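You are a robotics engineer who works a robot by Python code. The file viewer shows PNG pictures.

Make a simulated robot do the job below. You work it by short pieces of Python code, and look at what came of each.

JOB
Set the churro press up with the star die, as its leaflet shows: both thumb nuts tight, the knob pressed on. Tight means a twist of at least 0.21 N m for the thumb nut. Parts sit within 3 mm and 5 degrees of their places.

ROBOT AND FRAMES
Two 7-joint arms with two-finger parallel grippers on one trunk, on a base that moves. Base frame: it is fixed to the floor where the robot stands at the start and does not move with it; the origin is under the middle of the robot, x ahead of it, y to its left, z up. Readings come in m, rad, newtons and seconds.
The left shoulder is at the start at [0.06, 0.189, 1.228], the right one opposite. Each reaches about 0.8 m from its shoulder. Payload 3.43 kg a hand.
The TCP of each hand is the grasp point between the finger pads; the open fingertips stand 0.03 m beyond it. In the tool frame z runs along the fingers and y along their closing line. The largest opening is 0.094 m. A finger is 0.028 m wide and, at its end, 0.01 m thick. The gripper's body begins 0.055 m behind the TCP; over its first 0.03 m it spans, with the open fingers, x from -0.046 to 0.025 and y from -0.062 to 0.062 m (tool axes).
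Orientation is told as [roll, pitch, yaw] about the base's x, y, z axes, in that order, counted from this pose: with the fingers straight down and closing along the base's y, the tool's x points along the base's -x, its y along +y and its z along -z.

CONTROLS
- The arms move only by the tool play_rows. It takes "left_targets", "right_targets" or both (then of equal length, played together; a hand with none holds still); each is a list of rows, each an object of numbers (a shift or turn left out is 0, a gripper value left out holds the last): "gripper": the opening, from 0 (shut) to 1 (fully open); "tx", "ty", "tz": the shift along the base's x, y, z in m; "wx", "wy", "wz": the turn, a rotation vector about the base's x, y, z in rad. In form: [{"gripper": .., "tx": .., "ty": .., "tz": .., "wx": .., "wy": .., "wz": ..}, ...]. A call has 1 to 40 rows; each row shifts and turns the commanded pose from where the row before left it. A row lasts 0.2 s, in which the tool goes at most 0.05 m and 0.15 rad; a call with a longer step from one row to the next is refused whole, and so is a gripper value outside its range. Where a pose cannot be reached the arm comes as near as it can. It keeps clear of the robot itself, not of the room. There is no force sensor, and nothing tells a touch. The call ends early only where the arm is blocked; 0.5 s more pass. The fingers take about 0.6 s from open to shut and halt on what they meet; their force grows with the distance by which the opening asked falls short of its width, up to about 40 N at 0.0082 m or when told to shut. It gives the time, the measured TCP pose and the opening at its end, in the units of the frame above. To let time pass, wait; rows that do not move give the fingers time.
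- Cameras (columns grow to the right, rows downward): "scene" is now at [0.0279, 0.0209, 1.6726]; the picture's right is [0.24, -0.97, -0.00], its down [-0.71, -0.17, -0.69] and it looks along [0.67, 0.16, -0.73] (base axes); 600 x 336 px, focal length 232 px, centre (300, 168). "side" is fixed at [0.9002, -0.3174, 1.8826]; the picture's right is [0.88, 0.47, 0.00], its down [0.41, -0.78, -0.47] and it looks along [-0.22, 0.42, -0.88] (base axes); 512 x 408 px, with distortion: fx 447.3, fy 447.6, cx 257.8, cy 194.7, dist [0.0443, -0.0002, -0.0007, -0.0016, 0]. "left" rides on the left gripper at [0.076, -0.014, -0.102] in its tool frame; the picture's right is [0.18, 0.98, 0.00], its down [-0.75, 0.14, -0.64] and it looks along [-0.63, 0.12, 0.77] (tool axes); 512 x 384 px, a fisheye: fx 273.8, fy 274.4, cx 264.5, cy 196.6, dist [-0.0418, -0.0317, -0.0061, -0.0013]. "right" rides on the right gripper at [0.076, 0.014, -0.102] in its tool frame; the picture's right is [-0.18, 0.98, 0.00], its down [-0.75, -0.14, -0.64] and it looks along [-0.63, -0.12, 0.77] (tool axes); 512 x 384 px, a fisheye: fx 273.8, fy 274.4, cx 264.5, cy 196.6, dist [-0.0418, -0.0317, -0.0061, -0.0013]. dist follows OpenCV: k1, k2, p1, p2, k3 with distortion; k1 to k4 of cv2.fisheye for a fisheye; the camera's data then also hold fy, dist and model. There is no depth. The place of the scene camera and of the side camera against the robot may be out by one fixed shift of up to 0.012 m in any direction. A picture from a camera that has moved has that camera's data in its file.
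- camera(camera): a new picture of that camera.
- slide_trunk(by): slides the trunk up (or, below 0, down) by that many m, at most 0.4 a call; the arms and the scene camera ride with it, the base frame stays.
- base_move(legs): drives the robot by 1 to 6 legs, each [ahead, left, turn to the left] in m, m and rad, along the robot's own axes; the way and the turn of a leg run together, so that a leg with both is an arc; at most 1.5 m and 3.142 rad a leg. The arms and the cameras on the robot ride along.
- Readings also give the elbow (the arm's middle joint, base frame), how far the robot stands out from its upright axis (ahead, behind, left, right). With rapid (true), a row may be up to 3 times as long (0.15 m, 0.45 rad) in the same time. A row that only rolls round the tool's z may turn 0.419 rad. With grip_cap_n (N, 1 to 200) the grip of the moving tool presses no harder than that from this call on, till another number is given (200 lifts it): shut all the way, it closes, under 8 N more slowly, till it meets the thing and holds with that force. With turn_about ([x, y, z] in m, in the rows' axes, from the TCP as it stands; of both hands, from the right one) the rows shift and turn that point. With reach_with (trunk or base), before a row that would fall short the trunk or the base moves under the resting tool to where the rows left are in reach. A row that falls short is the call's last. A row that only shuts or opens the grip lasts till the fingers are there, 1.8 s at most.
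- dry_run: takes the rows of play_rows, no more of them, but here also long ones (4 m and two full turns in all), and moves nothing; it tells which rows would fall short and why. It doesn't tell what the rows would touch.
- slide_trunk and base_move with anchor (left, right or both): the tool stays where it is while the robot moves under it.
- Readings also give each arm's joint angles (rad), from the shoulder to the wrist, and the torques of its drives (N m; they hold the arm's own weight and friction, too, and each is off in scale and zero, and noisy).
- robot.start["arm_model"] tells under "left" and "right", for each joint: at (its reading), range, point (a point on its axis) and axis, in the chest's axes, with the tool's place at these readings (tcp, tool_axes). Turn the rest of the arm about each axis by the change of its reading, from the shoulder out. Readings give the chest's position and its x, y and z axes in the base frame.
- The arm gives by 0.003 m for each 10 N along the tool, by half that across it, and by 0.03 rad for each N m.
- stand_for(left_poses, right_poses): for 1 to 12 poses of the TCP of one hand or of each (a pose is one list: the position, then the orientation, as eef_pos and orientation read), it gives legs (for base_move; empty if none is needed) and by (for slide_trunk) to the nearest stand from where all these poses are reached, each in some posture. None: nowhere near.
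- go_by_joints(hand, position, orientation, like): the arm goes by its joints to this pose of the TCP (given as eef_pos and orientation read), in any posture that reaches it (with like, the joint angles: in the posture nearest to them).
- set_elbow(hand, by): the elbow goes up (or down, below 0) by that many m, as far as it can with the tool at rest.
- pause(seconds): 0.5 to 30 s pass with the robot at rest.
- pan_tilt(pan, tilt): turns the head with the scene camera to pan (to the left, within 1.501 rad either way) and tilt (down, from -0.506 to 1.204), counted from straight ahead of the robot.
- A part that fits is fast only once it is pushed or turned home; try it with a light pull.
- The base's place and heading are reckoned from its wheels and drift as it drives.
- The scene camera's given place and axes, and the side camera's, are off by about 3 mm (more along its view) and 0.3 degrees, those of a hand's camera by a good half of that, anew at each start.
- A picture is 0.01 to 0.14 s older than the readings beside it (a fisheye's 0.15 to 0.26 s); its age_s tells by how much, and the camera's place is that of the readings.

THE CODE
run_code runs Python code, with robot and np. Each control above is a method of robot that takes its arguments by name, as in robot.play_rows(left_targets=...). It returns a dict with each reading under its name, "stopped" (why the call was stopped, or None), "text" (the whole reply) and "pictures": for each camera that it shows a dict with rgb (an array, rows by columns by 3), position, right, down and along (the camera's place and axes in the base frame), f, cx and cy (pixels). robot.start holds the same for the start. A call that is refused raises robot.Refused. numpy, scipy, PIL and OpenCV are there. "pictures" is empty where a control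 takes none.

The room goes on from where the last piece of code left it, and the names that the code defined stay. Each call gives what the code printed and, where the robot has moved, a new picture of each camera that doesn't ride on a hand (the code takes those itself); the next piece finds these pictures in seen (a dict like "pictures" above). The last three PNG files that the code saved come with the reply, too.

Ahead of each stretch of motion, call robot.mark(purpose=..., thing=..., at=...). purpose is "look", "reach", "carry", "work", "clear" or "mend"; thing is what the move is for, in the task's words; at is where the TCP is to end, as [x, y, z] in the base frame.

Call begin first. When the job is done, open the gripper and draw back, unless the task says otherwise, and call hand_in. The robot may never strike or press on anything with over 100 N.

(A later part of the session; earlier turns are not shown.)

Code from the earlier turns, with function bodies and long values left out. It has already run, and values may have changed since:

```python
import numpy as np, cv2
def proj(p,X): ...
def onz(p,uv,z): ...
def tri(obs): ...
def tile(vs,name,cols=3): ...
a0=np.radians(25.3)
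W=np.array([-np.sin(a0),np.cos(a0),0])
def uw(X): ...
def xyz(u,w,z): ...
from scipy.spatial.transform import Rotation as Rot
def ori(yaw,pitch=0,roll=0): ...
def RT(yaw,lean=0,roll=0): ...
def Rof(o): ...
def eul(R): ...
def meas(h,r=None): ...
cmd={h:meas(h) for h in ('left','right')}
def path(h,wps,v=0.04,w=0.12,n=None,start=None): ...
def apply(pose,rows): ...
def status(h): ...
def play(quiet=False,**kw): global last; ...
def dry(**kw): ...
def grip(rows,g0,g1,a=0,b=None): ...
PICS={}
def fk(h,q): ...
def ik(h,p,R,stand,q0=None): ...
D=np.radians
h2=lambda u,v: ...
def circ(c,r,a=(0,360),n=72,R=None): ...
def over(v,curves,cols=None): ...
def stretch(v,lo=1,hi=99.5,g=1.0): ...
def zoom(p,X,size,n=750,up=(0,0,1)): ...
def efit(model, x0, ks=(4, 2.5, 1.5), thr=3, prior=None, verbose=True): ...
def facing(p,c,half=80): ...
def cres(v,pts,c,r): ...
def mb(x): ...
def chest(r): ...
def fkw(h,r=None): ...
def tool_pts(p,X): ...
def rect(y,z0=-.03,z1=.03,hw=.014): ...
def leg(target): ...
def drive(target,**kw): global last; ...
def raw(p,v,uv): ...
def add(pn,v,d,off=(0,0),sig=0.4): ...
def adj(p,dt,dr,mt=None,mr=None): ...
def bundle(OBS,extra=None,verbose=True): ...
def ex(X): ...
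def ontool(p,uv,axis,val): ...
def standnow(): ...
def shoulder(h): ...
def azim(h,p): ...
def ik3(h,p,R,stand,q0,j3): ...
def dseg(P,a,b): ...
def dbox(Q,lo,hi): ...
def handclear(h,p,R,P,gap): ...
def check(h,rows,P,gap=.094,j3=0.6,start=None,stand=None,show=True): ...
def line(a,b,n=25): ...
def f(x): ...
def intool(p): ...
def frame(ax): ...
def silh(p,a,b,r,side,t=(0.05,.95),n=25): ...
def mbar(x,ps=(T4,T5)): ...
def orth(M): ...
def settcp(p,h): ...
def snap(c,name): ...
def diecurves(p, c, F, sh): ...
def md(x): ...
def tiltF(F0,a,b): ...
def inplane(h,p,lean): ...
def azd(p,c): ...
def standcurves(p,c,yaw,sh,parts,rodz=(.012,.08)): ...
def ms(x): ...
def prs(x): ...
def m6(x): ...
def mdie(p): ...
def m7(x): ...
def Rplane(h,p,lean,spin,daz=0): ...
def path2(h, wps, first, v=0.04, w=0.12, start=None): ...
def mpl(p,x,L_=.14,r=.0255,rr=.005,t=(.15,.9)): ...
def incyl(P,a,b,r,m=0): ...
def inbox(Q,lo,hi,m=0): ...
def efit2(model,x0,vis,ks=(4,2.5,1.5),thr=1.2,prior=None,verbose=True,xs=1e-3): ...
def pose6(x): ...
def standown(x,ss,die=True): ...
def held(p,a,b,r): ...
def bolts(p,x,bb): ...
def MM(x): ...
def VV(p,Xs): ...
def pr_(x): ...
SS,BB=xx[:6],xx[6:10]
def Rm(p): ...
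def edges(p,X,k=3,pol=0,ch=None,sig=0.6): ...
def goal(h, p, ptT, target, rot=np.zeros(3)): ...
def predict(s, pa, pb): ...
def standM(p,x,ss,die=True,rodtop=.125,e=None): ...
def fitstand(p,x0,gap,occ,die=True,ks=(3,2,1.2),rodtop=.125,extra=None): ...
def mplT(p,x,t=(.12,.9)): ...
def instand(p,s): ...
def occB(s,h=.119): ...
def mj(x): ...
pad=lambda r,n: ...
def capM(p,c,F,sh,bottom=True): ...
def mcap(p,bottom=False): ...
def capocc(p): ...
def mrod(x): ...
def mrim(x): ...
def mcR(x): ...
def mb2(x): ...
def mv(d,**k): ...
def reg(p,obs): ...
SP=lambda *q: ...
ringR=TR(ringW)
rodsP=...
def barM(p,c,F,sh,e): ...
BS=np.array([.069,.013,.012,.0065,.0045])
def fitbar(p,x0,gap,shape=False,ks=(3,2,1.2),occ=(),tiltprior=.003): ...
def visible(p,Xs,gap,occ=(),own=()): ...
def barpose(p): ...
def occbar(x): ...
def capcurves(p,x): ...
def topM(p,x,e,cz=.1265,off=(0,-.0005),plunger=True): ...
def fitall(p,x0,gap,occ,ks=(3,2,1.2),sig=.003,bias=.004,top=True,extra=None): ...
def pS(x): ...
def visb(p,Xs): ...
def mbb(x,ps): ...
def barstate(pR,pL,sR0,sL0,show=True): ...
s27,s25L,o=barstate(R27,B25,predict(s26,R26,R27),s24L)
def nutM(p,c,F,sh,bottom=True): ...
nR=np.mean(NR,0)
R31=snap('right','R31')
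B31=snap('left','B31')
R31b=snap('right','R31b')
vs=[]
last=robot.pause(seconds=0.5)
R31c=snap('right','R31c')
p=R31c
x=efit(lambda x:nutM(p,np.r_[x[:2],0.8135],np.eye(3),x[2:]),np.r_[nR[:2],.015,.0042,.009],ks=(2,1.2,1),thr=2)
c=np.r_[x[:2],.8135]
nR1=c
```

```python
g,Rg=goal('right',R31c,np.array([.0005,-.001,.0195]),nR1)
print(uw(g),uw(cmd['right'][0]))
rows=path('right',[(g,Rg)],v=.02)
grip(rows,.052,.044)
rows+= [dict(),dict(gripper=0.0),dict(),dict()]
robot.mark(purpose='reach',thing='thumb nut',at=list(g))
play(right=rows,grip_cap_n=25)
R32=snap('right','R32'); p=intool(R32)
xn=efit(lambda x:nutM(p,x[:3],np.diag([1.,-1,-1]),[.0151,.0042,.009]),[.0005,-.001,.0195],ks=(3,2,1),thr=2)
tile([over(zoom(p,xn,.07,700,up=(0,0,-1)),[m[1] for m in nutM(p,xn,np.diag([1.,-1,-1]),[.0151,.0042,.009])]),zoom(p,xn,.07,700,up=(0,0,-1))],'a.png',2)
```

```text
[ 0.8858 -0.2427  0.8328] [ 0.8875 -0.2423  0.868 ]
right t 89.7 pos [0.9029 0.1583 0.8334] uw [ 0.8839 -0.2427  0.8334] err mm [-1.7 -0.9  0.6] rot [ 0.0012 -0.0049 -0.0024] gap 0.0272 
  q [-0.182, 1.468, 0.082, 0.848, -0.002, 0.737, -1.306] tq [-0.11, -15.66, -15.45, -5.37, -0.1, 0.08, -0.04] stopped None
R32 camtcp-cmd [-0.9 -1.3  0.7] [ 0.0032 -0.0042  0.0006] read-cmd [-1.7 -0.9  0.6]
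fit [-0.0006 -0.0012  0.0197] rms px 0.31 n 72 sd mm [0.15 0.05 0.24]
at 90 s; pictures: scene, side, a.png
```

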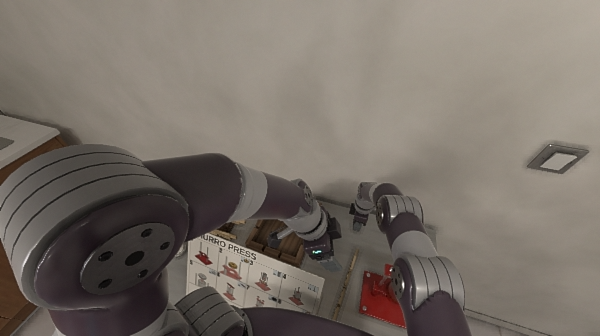

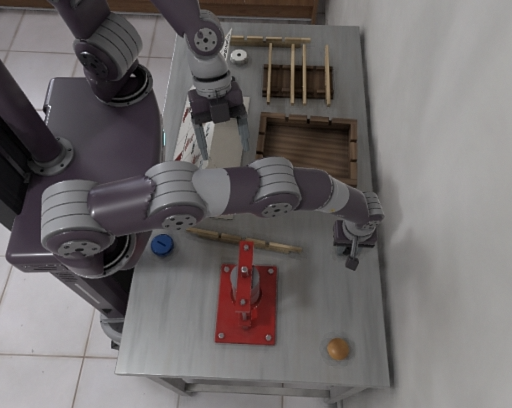

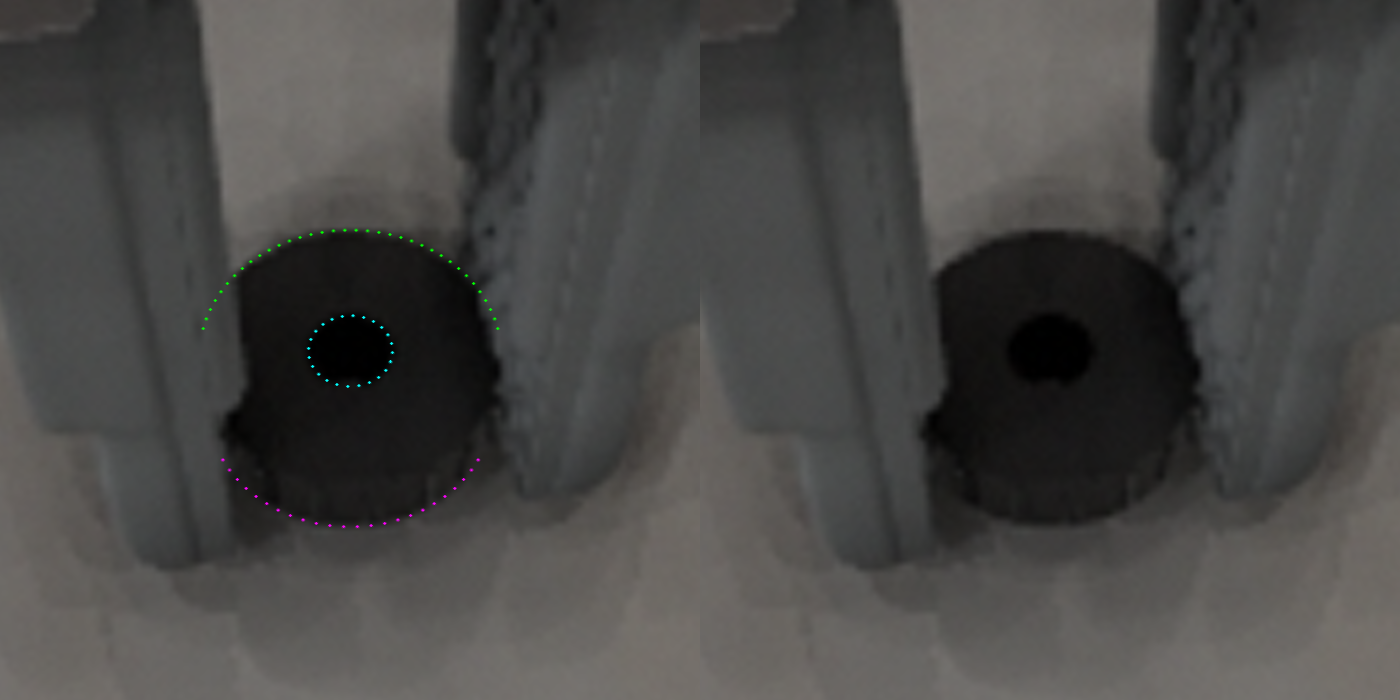

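```python
c27,F27=pose6(s27); print(uw(c27))
rodRt=ringR+W*(-.056)+[0,0,.151] if len(W)==3 else None
print(uw(rodRt))
p0,Rr=cmd['right']
Rh=RT(a0+D(146))
hov=rodRt+[0,0,.0327+.018]
rows=path('right',[(p0+[0,0,.04],Rr),(xyz(.86,-.28,.96),RT(a0+D(98))),(xyz(.78,-.38,1.06),RT(a0+D(120))),(xyz(.70,-.44,1.095),RT(a0+D(138))),(hov,Rh)],v=.04)
check('right',rows,rodsP,gap=.03,j3=.2,show=True)
_=dry(right=rows+[dict(wz=-.4)]*14)
```

```text
[ 0.6401 -0.3932  0.8867]
[ 0.6395 -0.4517  1.0351]
[ 0.886 -0.243  0.844] [-0.18  1.41  0.19  0.76  0.    0.78 -1.31] 0.0 {'finger': 229, 'body': 207, 'cam': 193, 'wrist': 211, 'fore': 129}
[ 0.886 -0.243  0.872] [-0.18  1.32  0.2   0.84  0.    0.78 -1.31] 0.0 {'finger': 229, 'body': 206, 'cam': 188, 'wrist': 211, 'fore': 150}
[ 0.881 -0.25   0.906] [-0.17  1.2   0.2   0.97  0.    0.77 -1.35] 0.0 {'finger': 223, 'body': 196, 'cam': 181, 'wrist': 204, 'fore': 174}
[ 0.87  -0.266  0.938] [-0.14  1.07  0.2   1.13  0.    0.74 -1.44] 0.0 {'finger': 201, 'body': 178, 'cam': 174, 'wrist': 192, 'fore': 193}
[ 0.857 -0.284  0.965] [-0.11  0.96  0.2   1.27  0.    0.71 -1.53] 0.0 {'finger': 182, 'body': 160, 'cam': 172, 'wrist': 182, 'fore': 204}
[ 0.843 -0.303  0.991] [-0.08  0.86  0.2   1.39  0.    0.69 -1.64] 0.0 {'finger': 162, 'body': 144, 'cam': 173, 'wrist': 174, 'fore': 208}
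[ 0.826 -0.325  1.015] [-0.04  0.76  0.2   1.5   0.    0.68 -1.76] 0.0 {'finger': 139, 'body': 132, 'cam': 177, 'wrist': 167, 'fore': 209}
[ 0.808 -0.349  1.036] [ 0.01  0.66  0.2   1.61  0.    0.66 -1.9 ] 0.0 {'finger': 115, 'body': 122, 'cam': 181, 'wrist': 155, 'fore': 206}
[ 0.788 -0.372  1.054] [ 0.07  0.57  0.2   1.71 -0.    0.65 -2.05] 0.0 {'finger': 92, 'body': 106, 'cam': 180, 'wrist': 145, 'fore': 204}
[ 0.766 -0.394  1.07 ] [ 0.12  0.49  0.2   1.81 -0.    0.64 -2.2 ] 0.0 {'finger': 73, 'body': 96, 'cam': 174, 'wrist': 139, 'fore': 204}
[ 0.739 -0.416  1.085] [ 0.19  0.4   0.2   1.91 -0.    0.63 -2.38] 0.0 {'finger': 63, 'body': 97, 'cam': 170, 'wrist': 136, 'fore': 207}
[ 0.71  -0.435  1.094] [ 0.25  0.32  0.2   2.02 -0.    0.61 -2.55] 0.0 {'finger': 51, 'body': 96, 'cam': 168, 'wrist': 134, 'fore': 208}
[ 0.679 -0.447  1.094] [ 0.3   0.26  0.2   2.13 -0.    0.55 -2.69] 0.0 {'finger': 31, 'body': 92, 'cam': 161, 'wrist': 127, 'fore': 203}
[ 0.651 -0.451  1.089] [ 0.34  0.21  0.2   2.24 -0.    0.49 -2.79] 0.0 {'finger': 24, 'body': 87, 'cam': 153, 'wrist': 120, 'fore': 196}
[ 0.639 -0.452  1.086] [ 0.35  0.2   0.2   2.28 -0.    0.46 -2.82] 0.0 {'finger': 24, 'body': 82, 'cam': 150, 'wrist': 117, 'fore': 193}
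min mm {'finger': 24, 'body': 82, 'cam': 150, 'wrist': 117, 'fore': 129}
every row is in reach
at 90 s; pictures: scene, side
```

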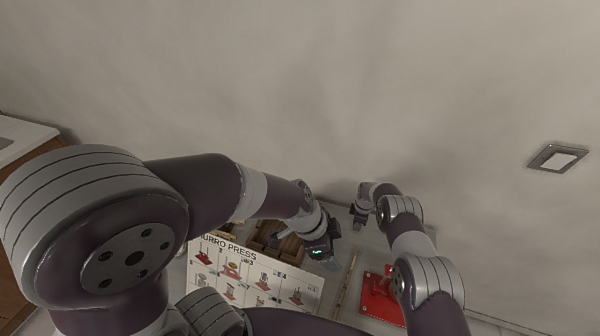

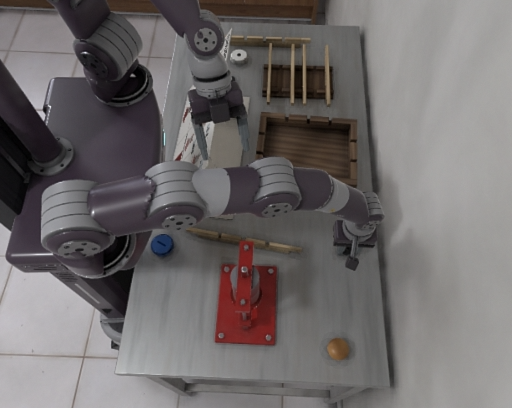

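```python
hov=rodRt+[0,0,.0327+.036]
rows=path('right',[(p0+[0,0,.04],Rr),(xyz(.86,-.28,.965),RT(a0+D(98))),(xyz(.78,-.38,1.07),RT(a0+D(120))),(xyz(.70,-.44,1.11),RT(a0+D(138))),(hov,Rh)],v=.04)
robot.mark(purpose='carry',thing='thumb nut',at=list(rodRt+[0,0,.03]))
play(right=rows+[dict(),dict()])
R33=snap('right','R33'); B33=snap('left','B33'); p=intool(R33)
FD=np.diag([1.,-1,-1])
xn=efit(lambda x:nutM(p,x[:3],FD,[.0151,.0042,.009]),xn,ks=(3,2,1),thr=2)
tile([over(zoom(p,xn+[0,0,.025],.09,700,up=(0,0,-1)),[m[1] for m in nutM(p,xn,FD,[.0151,.0042,.009])]),zoom(B33,xyz(.638,-.44,1.045),.14,700)],'a.png',2)
tile([B33,R33],'c.png',2)
```

```text
right t 93.2 pos [ 0.771  -0.1335  1.1059] uw [ 0.64   -0.4502  1.1059] err mm [-0.2  1.6  2.1] rot [ 0.0034  0.0025 -0.0008] gap 0.0272 
  q [0.346, 0.054, 0.344, 2.176, 0.005, 0.569, -2.819] tq [-0.51, -6.18, -10.76, -4.73, -0.13, 0.07, 0.05] stopped None
R33 camtcp-cmd [2.7 1.  2.9] [0.0025 0.0049 0.0001] read-cmd [-0.2  1.6  2.1]
B33 camtcp-cmd [-0.8 -1.1 -0.2] [-0.0021 -0.0036  0.0029] read-cmd [-0.6  0.  -0.1]
fit [-0.0006 -0.0011  0.0199] rms px 0.27 n 72 sd mm [0.12 0.05 0.2 ]
at 93 s; pictures: scene, side, a.png, c.png
```

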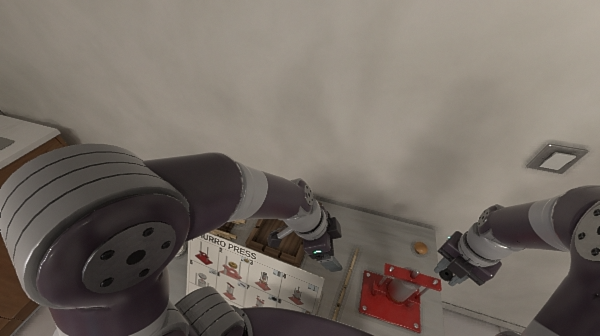

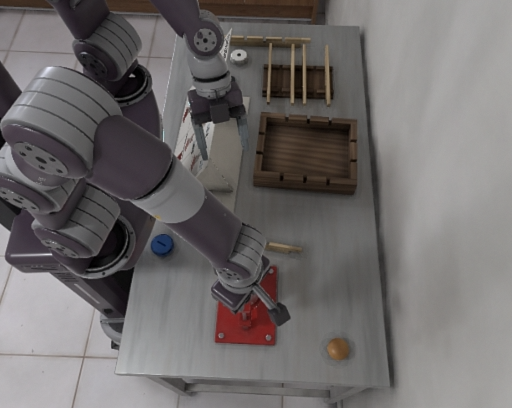

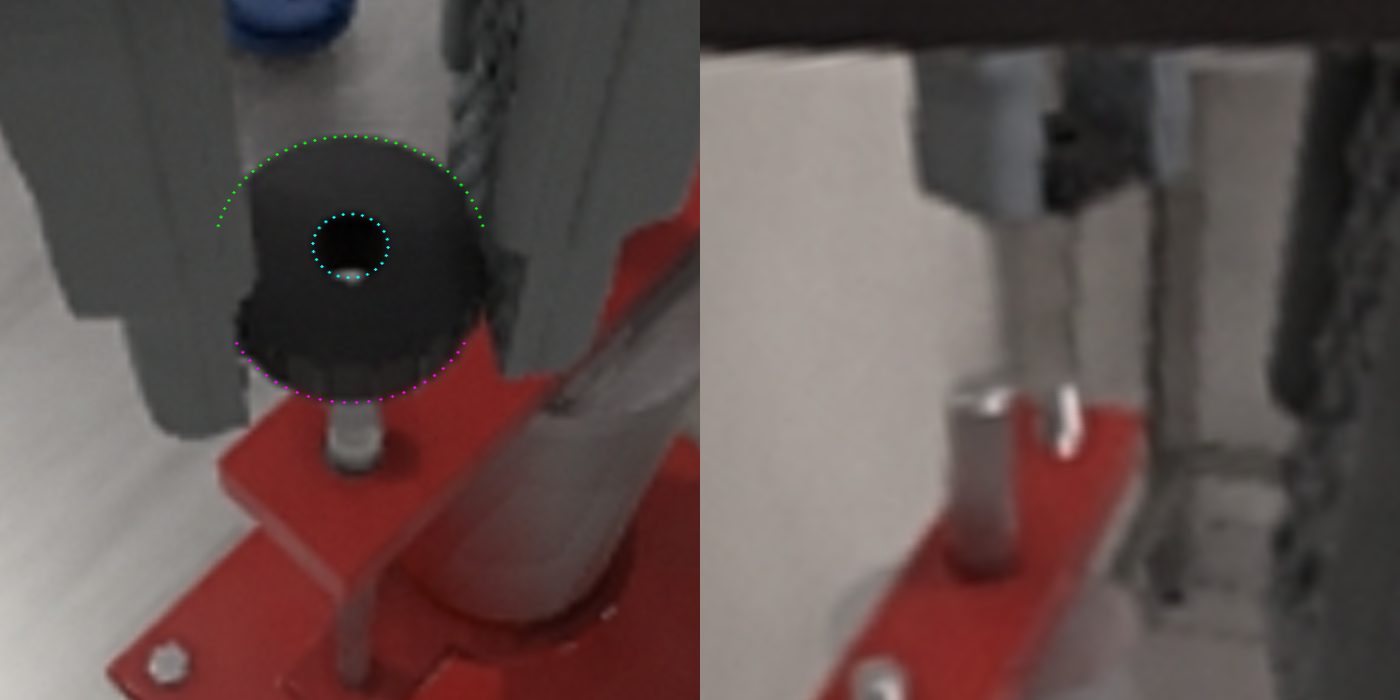

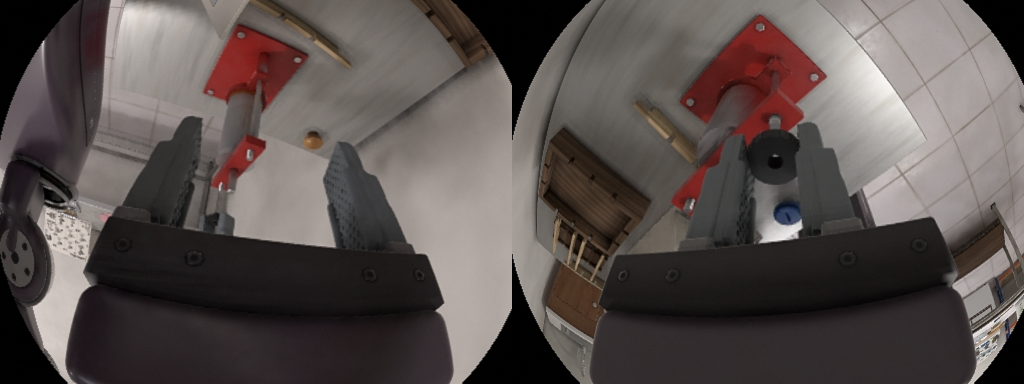

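```python
def barpose(x,bo):
    c,F=pose6(x); return c+F@np.array([bo[0],bo[1],bo[3]]),F@Rot.from_euler('z',bo[2]).as_matrix()
def fitfull(p,x0,bo0,gap,occ=(),ks=(4,2.5,1.5,1.2),freebar=True,sig=.003,bias=.004,nuts=()):
    c,F=pose6(x0); e=F.T@(p['position']-c); b=p['tcp'][1][:,1]*bias
    def own(P):
        Q=(P-c)@F; r=np.hypot(Q[...,0],Q[...,1]); z=Q[...,2]
        h=((r<.027)&(z>0)&(z<.125))|((r<.0052)&(z>0)&(z<.174))|inbox(Q,[-.0128,-.0708,.1275],[.0128,.0708,.1375])
        for sy in nuts: h|=(np.hypot(Q[...,0],Q[...,1]-sy*.056)<.017)&(z>.138)&(z<.166)
        return h
    def mdl(y):
        x=y[:6]; bo=y[6:]; cc,FF=pose6(x); T=lambda Q:cc+np.asarray(Q,float)@FF.T
        o=standM(p,x,SS,False,.12,e)+bolts(p,x,BB)+barM(p,*barpose(x,bo),BS,e-[0,0,.1385])[3:]
        for sd in (1,-1):
            o.append((p,silh(p,T([0,0,.02]),T([0,0,.115]),.029,sd,(0,1),30),0))
            o.append((p,silh(p,T([0,-.0005,.142]),T([0,-.0005,.170]),.006,sd,(0,1),12),0))
            for sy in (1,-1): o.append((p,silh(p,T([0,sy*.056,.1405]),T([0,sy*.056,.149]),.004,sd,(0,1),6),0))
        return o
    y0=np.r_[x0,bo0]; sb=np.array([.0005,.0005,.01,.001]) if freebar else np.array([.00002,.00002,.0002,.00002])
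    y,cur=efit2(mdl,y0,lambda p_,Xs:visible(p_,Xs,gap,occ,[standown(x0,SS,False),own]),ks=ks,
        prior=lambda y:np.r_[np.repeat((y[3:5]-b[:2])/sig*.3,6),np.repeat((y[5]-.008)/.005*.3,4),np.repeat((y[6:]-bo0)/sb*.3,4)])
    c,F=pose6(y[:6]); print('stand',uw(y[:3]),y[3:6],'bar',y[6:],'top',uw(c+F[:,2]*.15)); return y[:6],y[6:],[c_[1] for c_ in cur]
def nutocc(p,xn):
    a=tool_pts(p,xn); return [(a,a+p['tcp'][1][:,2]*.0095,.016)]
bo=np.array([0,0,0,.1385])
s0=s27.copy()
for it in range(2):
    s33,bo33,cur=fitfull(R33,s0,bo,.03,nutocc(R33,xn),ks=(5,3,2,1.2) if it==0 else (2,1.2)); s0=s33
c,F=pose6(s33); tip=c+F@[0,-.056,.151]
print('tip in tool',R33['tcp'][1].T@(tip-R33['tcp'][0]),'nut',xn,'axis',R33['tcp'][1].T@F[:,2])
tile([over(zoom(R33,tip,.06,750),cur+[circ(tip,.003,n=16),circ(tip-[0,0,.0125],.004,n=16)],[0]*len(cur)+[2,1]),over(zoom(R33,c+[0,0,.05],.33,750),cur,[0]*len(cur))],'a.png',2)
```

```text
rms 0.43 med 0.21 n 349
stand [ 0.6403 -0.392   0.8861] [-0.      0.0007  0.0103] bar [-0.0001 -0.0005 -0.0015  0.1385] top [ 0.6404 -0.392   1.0361]
rms 0.4 med 0.2 n 373
stand [ 0.6403 -0.3919  0.8861] [ 0.0002 -0.      0.0099] bar [ 0.     -0.0006 -0.0009  0.1384] top [ 0.6402 -0.3919  1.0361]
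tip in tool [-0.0032 -0.0024  0.0697] nut [-0.0006 -0.0011  0.0199] axis [-0.0052 -0.0015 -1.    ]
at 93 s; pictures: a.png
```

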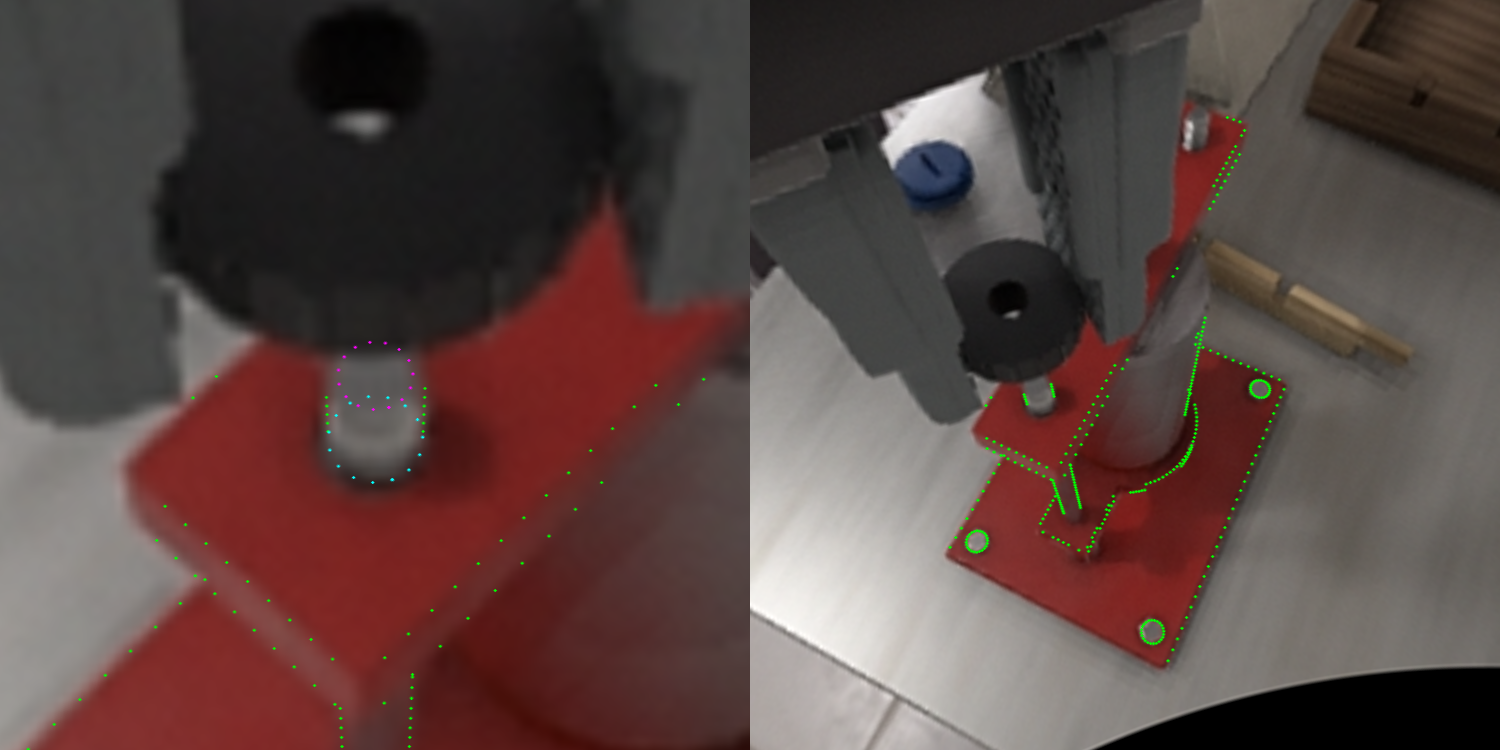

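```python
nb=xn+[0,0,.013]
g,Rg=goal('right',R33,nb,tip+[0,0,.003])
print(uw(g),uw(cmd['right'][0]))
p0=cmd['right'][0]
rows=path('right',[(np.r_[g[:2],g[2]+.012],Rg),(g,Rg)],v=.015)
play(right=rows+[dict(),dict()])
R34=snap('right','R34'); B34=snap('left','B34')
s0=predict(s33,R33,R34)
for it in range(2):
    s34,bo34,cur=fitfull(R34,s0,bo33,.03,nutocc(R34,xn),ks=(4,2.5,1.5,1.2) if it==0 else (2,1.2),freebar=False); s0=s34
c,F=pose6(s34); tip=c+F@[0,-.056,.151]
print('tip in tool',R34['tcp'][1].T@(tip-R34['tcp'][0]),'nut',nb,'axis',R34['tcp'][1].T@F[:,2])
tile([over(zoom(R34,tip,.09,750),cur+[circ(tip,.003,n=16),circ(tip-[0,0,.0125],.004,n=16)],[0]*len(cur)+[2,1]),zoom(B34,xyz(.638,-.44,1.045),.10,750)],'a.png',2)
```

```text
[ 0.6379 -0.4491  1.07  ] [ 0.6395 -0.4517  1.1038]
right t 94.5 pos [ 0.7693 -0.1327  1.0707] uw [ 0.6388 -0.4487  1.0707] err mm [0.7 0.7 0.7] rot [0.0013 0.0018 0.0022] gap 0.0272 
  q [0.34, 0.119, 0.412, 2.175, 0.007, 0.436, -2.813] tq [-0.24, -7.37, -10.68, -3.56, 0.0, -0.04, -0.02] stopped None
R34 camtcp-cmd [3.4 1.  1.8] [ 0.0019  0.0028 -0.0002] read-cmd [0.7 0.7 0.7]
B34 camtcp-cmd [-0.8 -1.1 -0.2] [-0.002  -0.0038  0.0031] read-cmd [-0.7  0.  -0.1]
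rms 0.36 med 0.18 n 333
stand [ 0.6427 -0.3917  0.8877] [-0.0002 -0.0057  0.0101] bar [ 0.     -0.0006 -0.0009  0.1384] top [ 0.6419 -0.3914  1.0377]
rms 0.38 med 0.18 n 350
stand [ 0.6427 -0.3918  0.8877] [-0.0002 -0.0057  0.0099] bar [ 0.     -0.0006 -0.0009  0.1384] top [ 0.6419 -0.3914  1.0377]
tip in tool [-0.0003 -0.0024  0.033 ] nut [-0.0006 -0.0011  0.0329] axis [-0.0087 -0.0008 -1.    ]
at 95 s; pictures: scene, side, a.png
```

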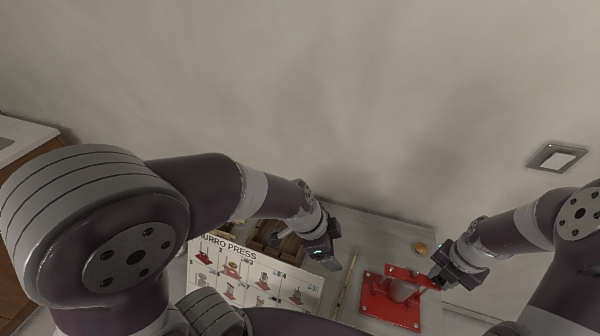

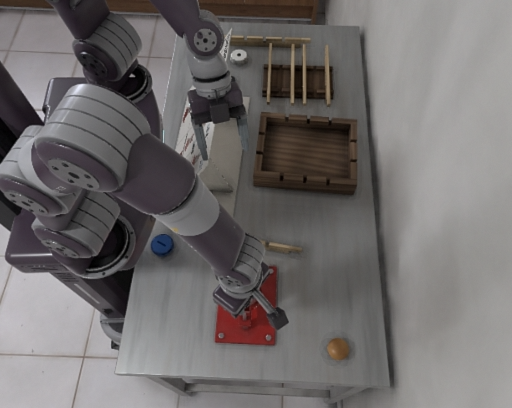

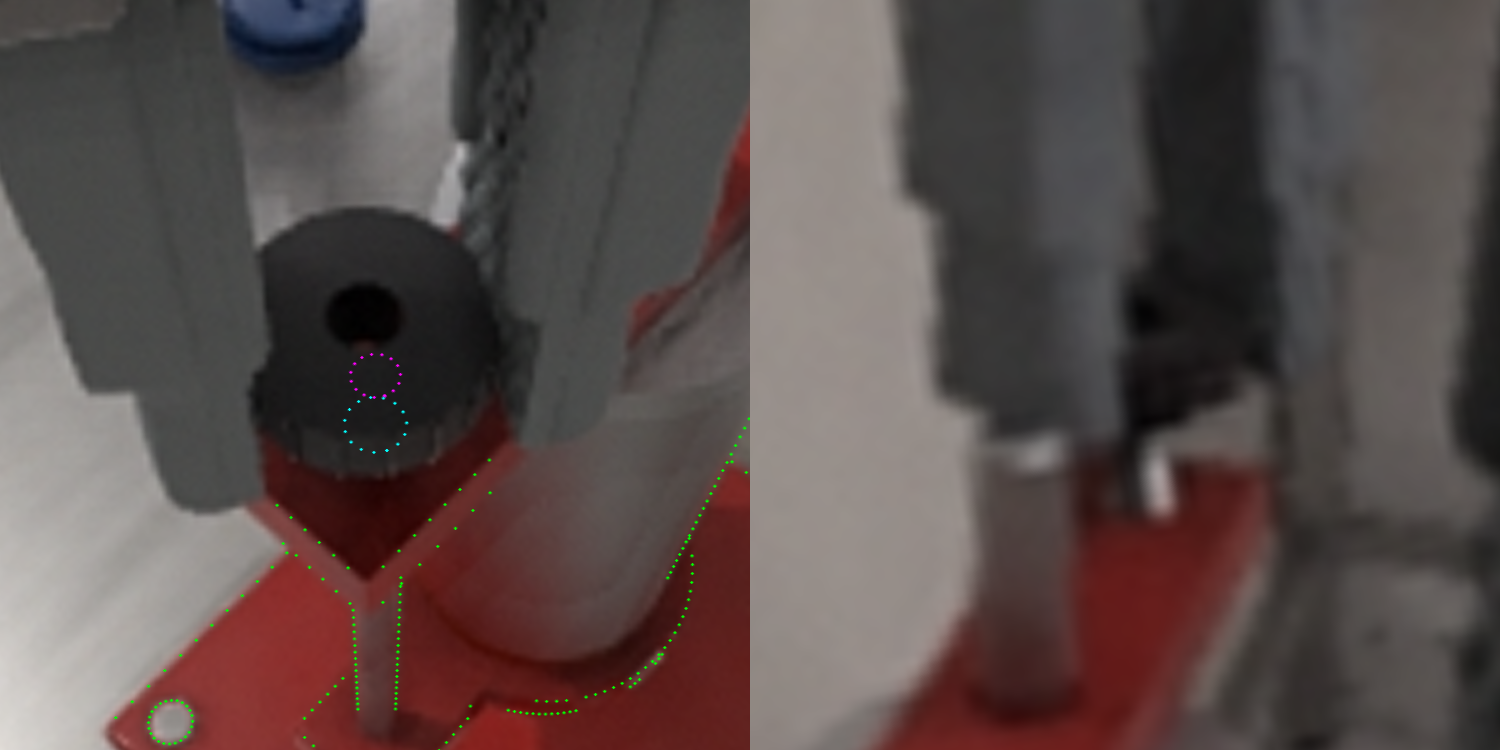

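```python
tR=R34['tcp'][1]
d=tR@np.array([-.0003,-.0011,0]); d[2]=0
play(right=[mv(d),mv([0,0,-.002]),mv([0,0,-.002]),mv([0,0,-.002]),dict(),dict()])
R35=snap('right','R35'); B35=snap('left','B35')
def meas_nut(p,s0,xn0,gap=.03):
    xn_=efit(lambda x:nutM(intool(p),x[:3],FD,[.0151,.0042,.009]),xn0,ks=(2,1),thr=2)
    for it in range(2):
        s,_,cur=fitfull(p,s0,bo33,gap,nutocc(p,xn_),ks=(4,2.5,1.5,1.2) if it==0 else (2,1.2),freebar=False); s0=s
    c,F=pose6(s); print('nut top in stand',F.T@(tool_pts(p,xn_)-c),'tcp in stand',F.T@(p['tcp'][0]-c))
    return s,xn_,cur
s35,xn35,cur=meas_nut(R35,predict(s34,R34,R35),xn)
c,F=pose6(s35); tip=c+F@[0,-.056,.151]
tile([over(zoom(R35,tip,.09,750),cur+[circ(tip,.003,n=16)],[0]*len(cur)+[2]),zoom(B35,xyz(.638,-.44,1.045),.10,750)],'a.png',2)
```

```text
right t 95.9 pos [ 0.7678 -0.132   1.0648] uw [ 0.6377 -0.4475  1.0648] err mm [-0.7  0.2  0.8] rot [ 0.0057  0.0042 -0.0018] gap 0.0272 
  q [0.342, 0.129, 0.424, 2.175, 0.012, 0.415, -2.819] tq [-0.09, -7.63, -10.81, -3.48, -0.36, -0.05, -0.03] stopped None
R35 camtcp-cmd [ 1.1 -0.4  2.1] [ 0.0057  0.0051 -0.001 ] read-cmd [-0.7  0.2  0.8]
B35 camtcp-cmd [-0.5 -0.7 -0.4] [-0.0023 -0.0034  0.0031] read-cmd [-0.3  0.4 -0.3]
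fit [ 0.0004 -0.001   0.0186] rms px 0.37 n 74 sd mm [0.2  0.07 0.32]
rms 0.39 med 0.17 n 345
stand [ 0.6401 -0.3915  0.886 ] [ 0.0003 -0.002   0.0093] bar [ 0.     -0.0006 -0.0009  0.1384] top [ 0.6398 -0.3914  1.036 ]
rms 0.4 med 0.18 n 347
stand [ 0.6401 -0.3915  0.886 ] [ 0.0004 -0.0019  0.0092] bar [ 0.     -0.0006 -0.0009  0.1384] top [ 0.6398 -0.3914  1.036 ]
nut top in stand [-0.0004 -0.0566  0.1616] tcp in stand [-0.0012 -0.0573  0.1801]
at 96 s; pictures: scene, side, a.png
```

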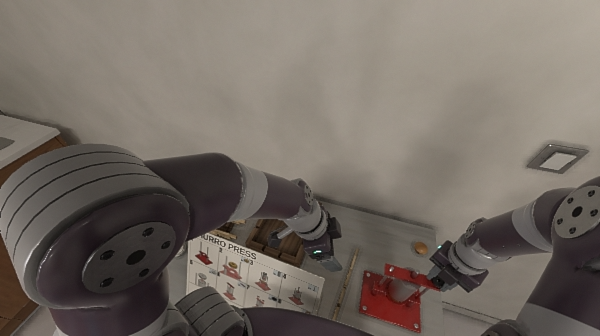

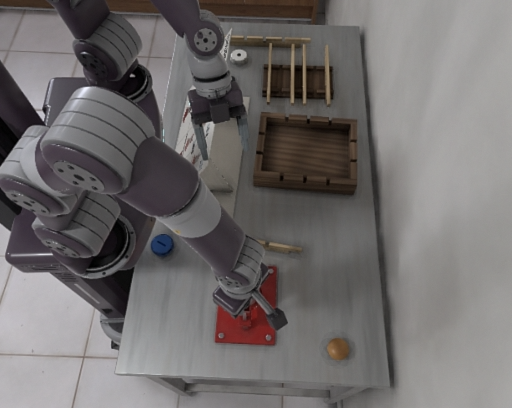

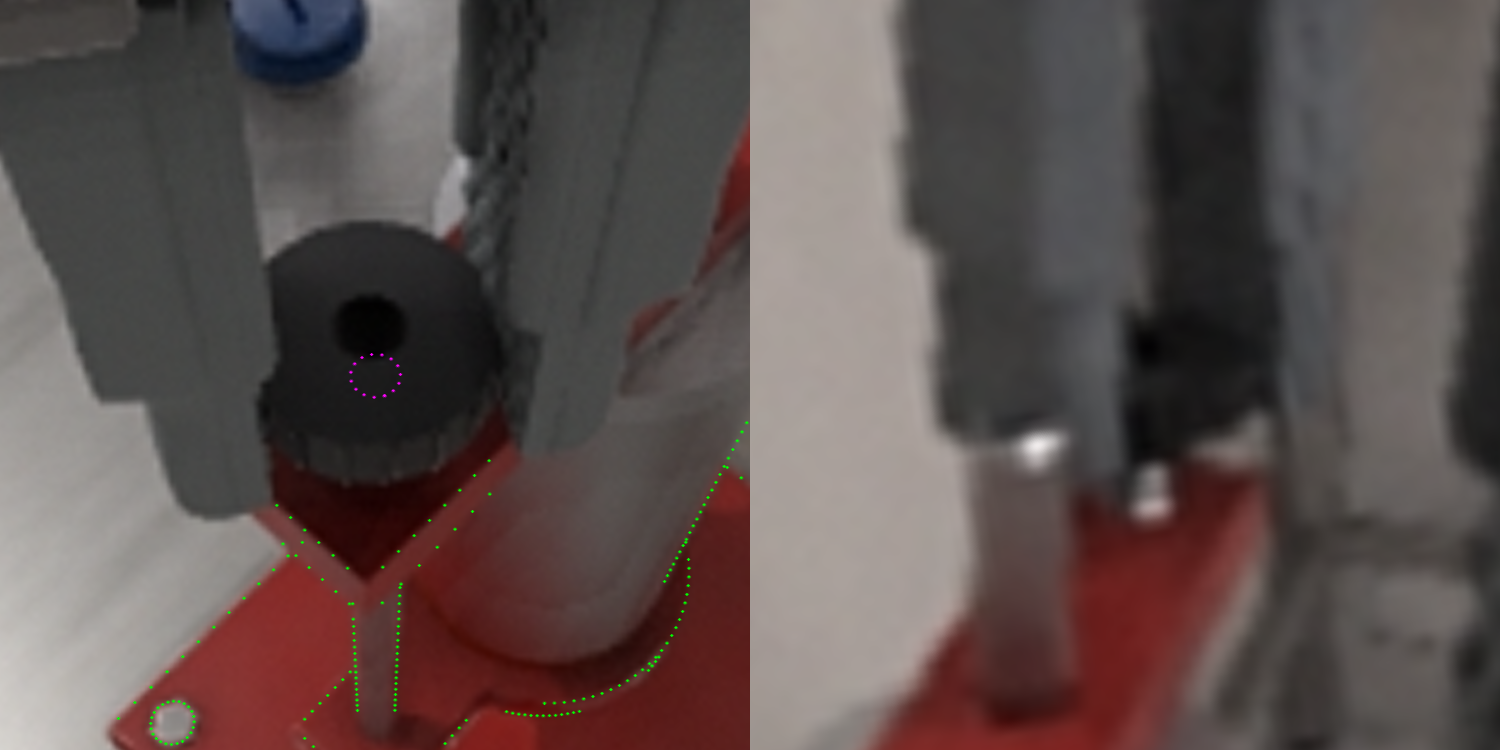

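```python
play(right=[mv([0,0,-.002]),mv([0,0,-.002]),mv([0,0,-.001]),dict(),dict()])
R36=snap('right','R36'); B36=snap('left','B36')
s36,xn36,cur=meas_nut(R36,predict(s35,R35,R36),xn)
c,F=pose6(s36); tip=c+F@[0,-.056,.151]
tile([over(zoom(R36,tip,.09,750),cur+[circ(tip,.003,n=16)],[0]*len(cur)+[2]),zoom(B36,xyz(.638,-.44,1.045),.10,750)],'a.png',2)
```

```text
right t 96.9 pos [ 0.7688 -0.1317  1.0617] uw [ 0.6388 -0.4476  1.0617] err mm [0.3 0.5 2.7] rot [ 0.0054  0.0022 -0.0018] gap 0.0272 
  q [0.339, 0.138, 0.429, 2.171, 0.01, 0.403, -2.815] tq [0.31, -5.77, -9.29, -3.04, -0.35, -0.03, -0.06] stopped None
R36 camtcp-cmd [1.6 1.4 2.5] [ 0.0035  0.0045 -0.0017] read-cmd [0.3 0.5 2.7]
B36 camtcp-cmd [-1.3 -0.7 -0.2] [-0.0024 -0.0041  0.003 ] read-cmd [-1.1  0.4 -0.2]
fit [ 0.0004 -0.001   0.0186] rms px 0.35 n 71 sd mm [0.18 0.07 0.29]
rms 0.35 med 0.18 n 336
stand [ 0.6413 -0.3908  0.8862] [ 0.0007 -0.0034  0.0087] bar [ 0.     -0.0006 -0.0009  0.1384] top [ 0.6408 -0.3907  1.0362]
rms 0.36 med 0.18 n 336
stand [ 0.6413 -0.3908  0.8861] [ 0.0007 -0.0034  0.0086] bar [ 0.     -0.0006 -0.0009  0.1384] top [ 0.6408 -0.3907  1.0361]
nut top in stand [-0.0001 -0.0561  0.1568] tcp in stand [-0.0009 -0.0568  0.1754]
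at 97 s; pictures: scene, side, a.png
```

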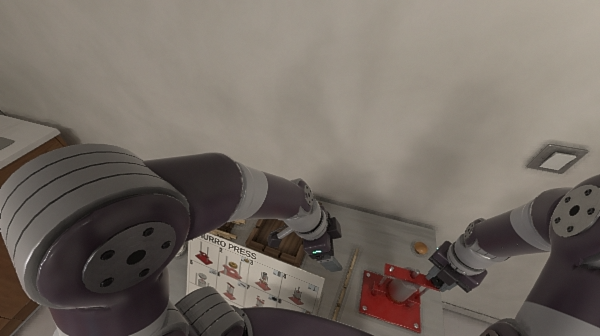

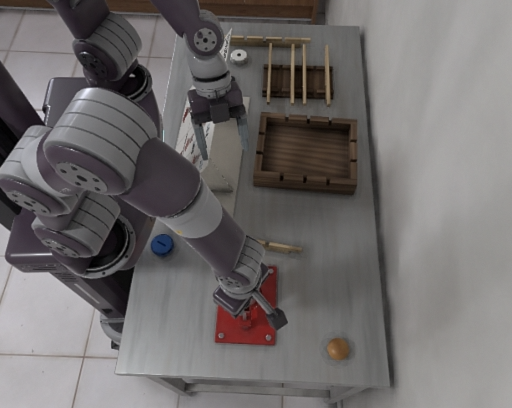

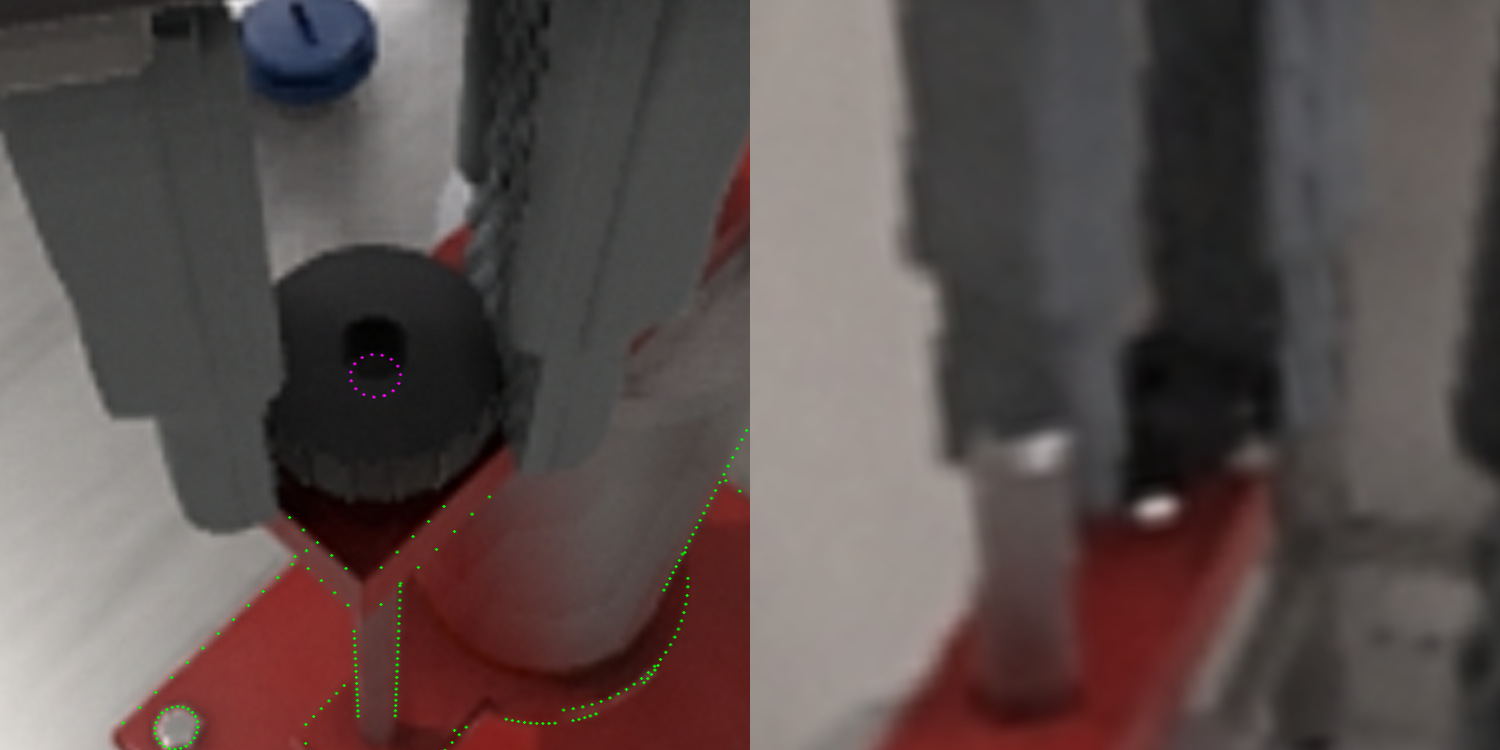

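```python
robot.mark(purpose='work',thing='thumb nut',at=list(cmd['right'][0]-[0,0,.004]))
try:
    play(right=[dict(wz=-.4,tz=-.0001) for _ in range(8)])
except robot.Refused as e: print('refused',e)
print(last['right_joint torques'])
R37=snap('right','R37'); B37=snap('left','B37')
tile([zoom(R37,tip,.12,750),zoom(B37,xyz(.638,-.44,1.045),.10,750)],'a.png',2)
```

```text
right t 99.0 pos [ 0.7659 -0.1314  1.0615] uw [ 0.6363 -0.4461  1.0615] err mm [-2.6  0.8  3.3] rot [-0.0063 -0.0007 -0.0018] gap 0.0272 
  q [0.33, 0.126, 0.45, 2.164, -0.012, 0.403, 0.415] tq [0.56, -5.0, -8.88, -3.96, -0.33, -0.51, 0.06] stopped None
[0.56, -5.0, -8.88, -3.96, -0.33, -0.51, 0.06]
R37 camtcp-cmd [-0.8  1.6  3.7] [-0.0037 -0.0008 -0.0014] read-cmd [-2.6  0.8  3.3]
B37 camtcp-cmd [-1.4  0.6  0.9] [-0.0041 -0.0031  0.0013] read-cmd [-1.3  1.2  0.6]
at 99 s; pictures: scene, side, a.png
```

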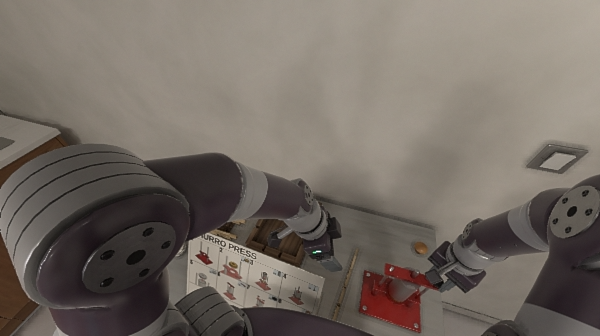

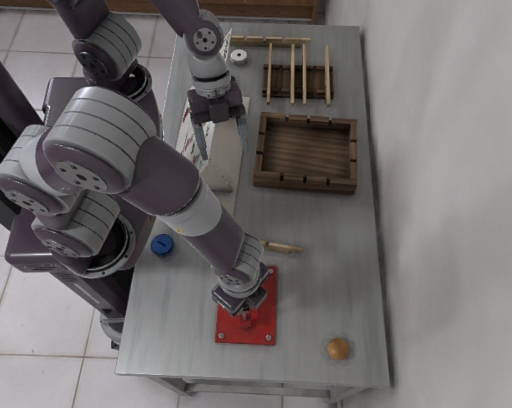

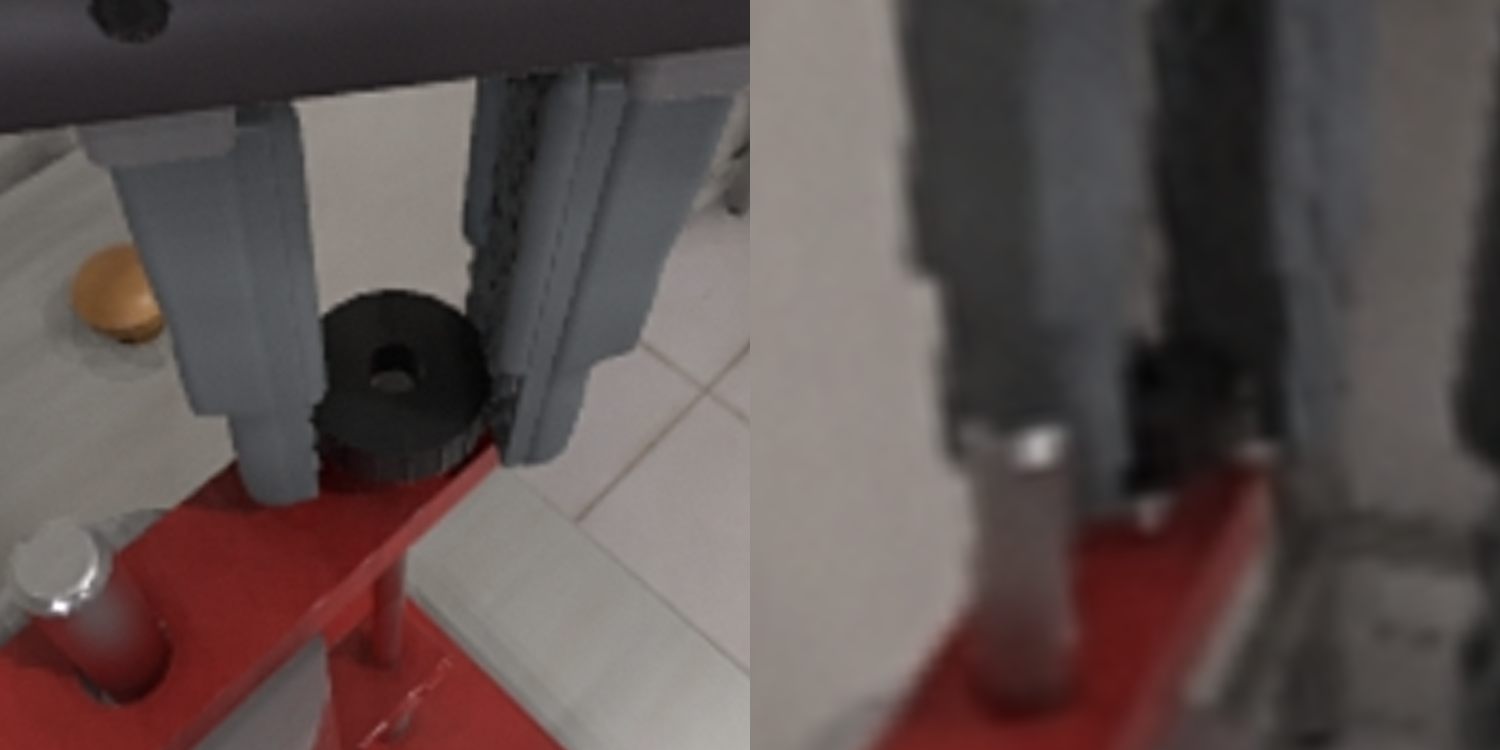

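```python
s37,xn37,cur=meas_nut(R37,predict(s36,R36,R37),xn36)
c,F=pose6(s37); tip=c+F@[0,-.056,.151]
tile([over(zoom(R37,tip,.07,750),cur+[circ(tip,.003,n=16)],[0]*len(cur)+[2]),over(zoom(R37,c+[0,0,.08],.3,750),cur,[0]*len(cur))],'a.png',2)
tile([zoom(B,xyz(.638,-.44,1.035),.06,400) for B in (B31,B33,B34,B35,B36,B37)],'b.png',3)
```

```text
fit [-0.0004 -0.0011  0.0197] rms px 0.46 n 73 sd mm [0.27 0.1  0.41]
rms 0.52 med 0.23 n 414
stand [ 0.6397 -0.3906  0.8876] [ 0.0031  0.0019 -0.0473] bar [ 0.     -0.0006 -0.0009  0.1384] top [ 0.6397 -0.3912  1.0376]
rms 0.51 med 0.26 n 472
stand [ 0.6396 -0.3906  0.8877] [ 0.0034  0.0025 -0.0469] bar [ 0.     -0.0006 -0.0009  0.1384] top [ 0.6397 -0.3913  1.0377]
nut top in stand [ 0.0008 -0.0561  0.1547] tcp in stand [ 0.0011 -0.0548  0.1744]
at 99 s; pictures: a.png, b.png
```

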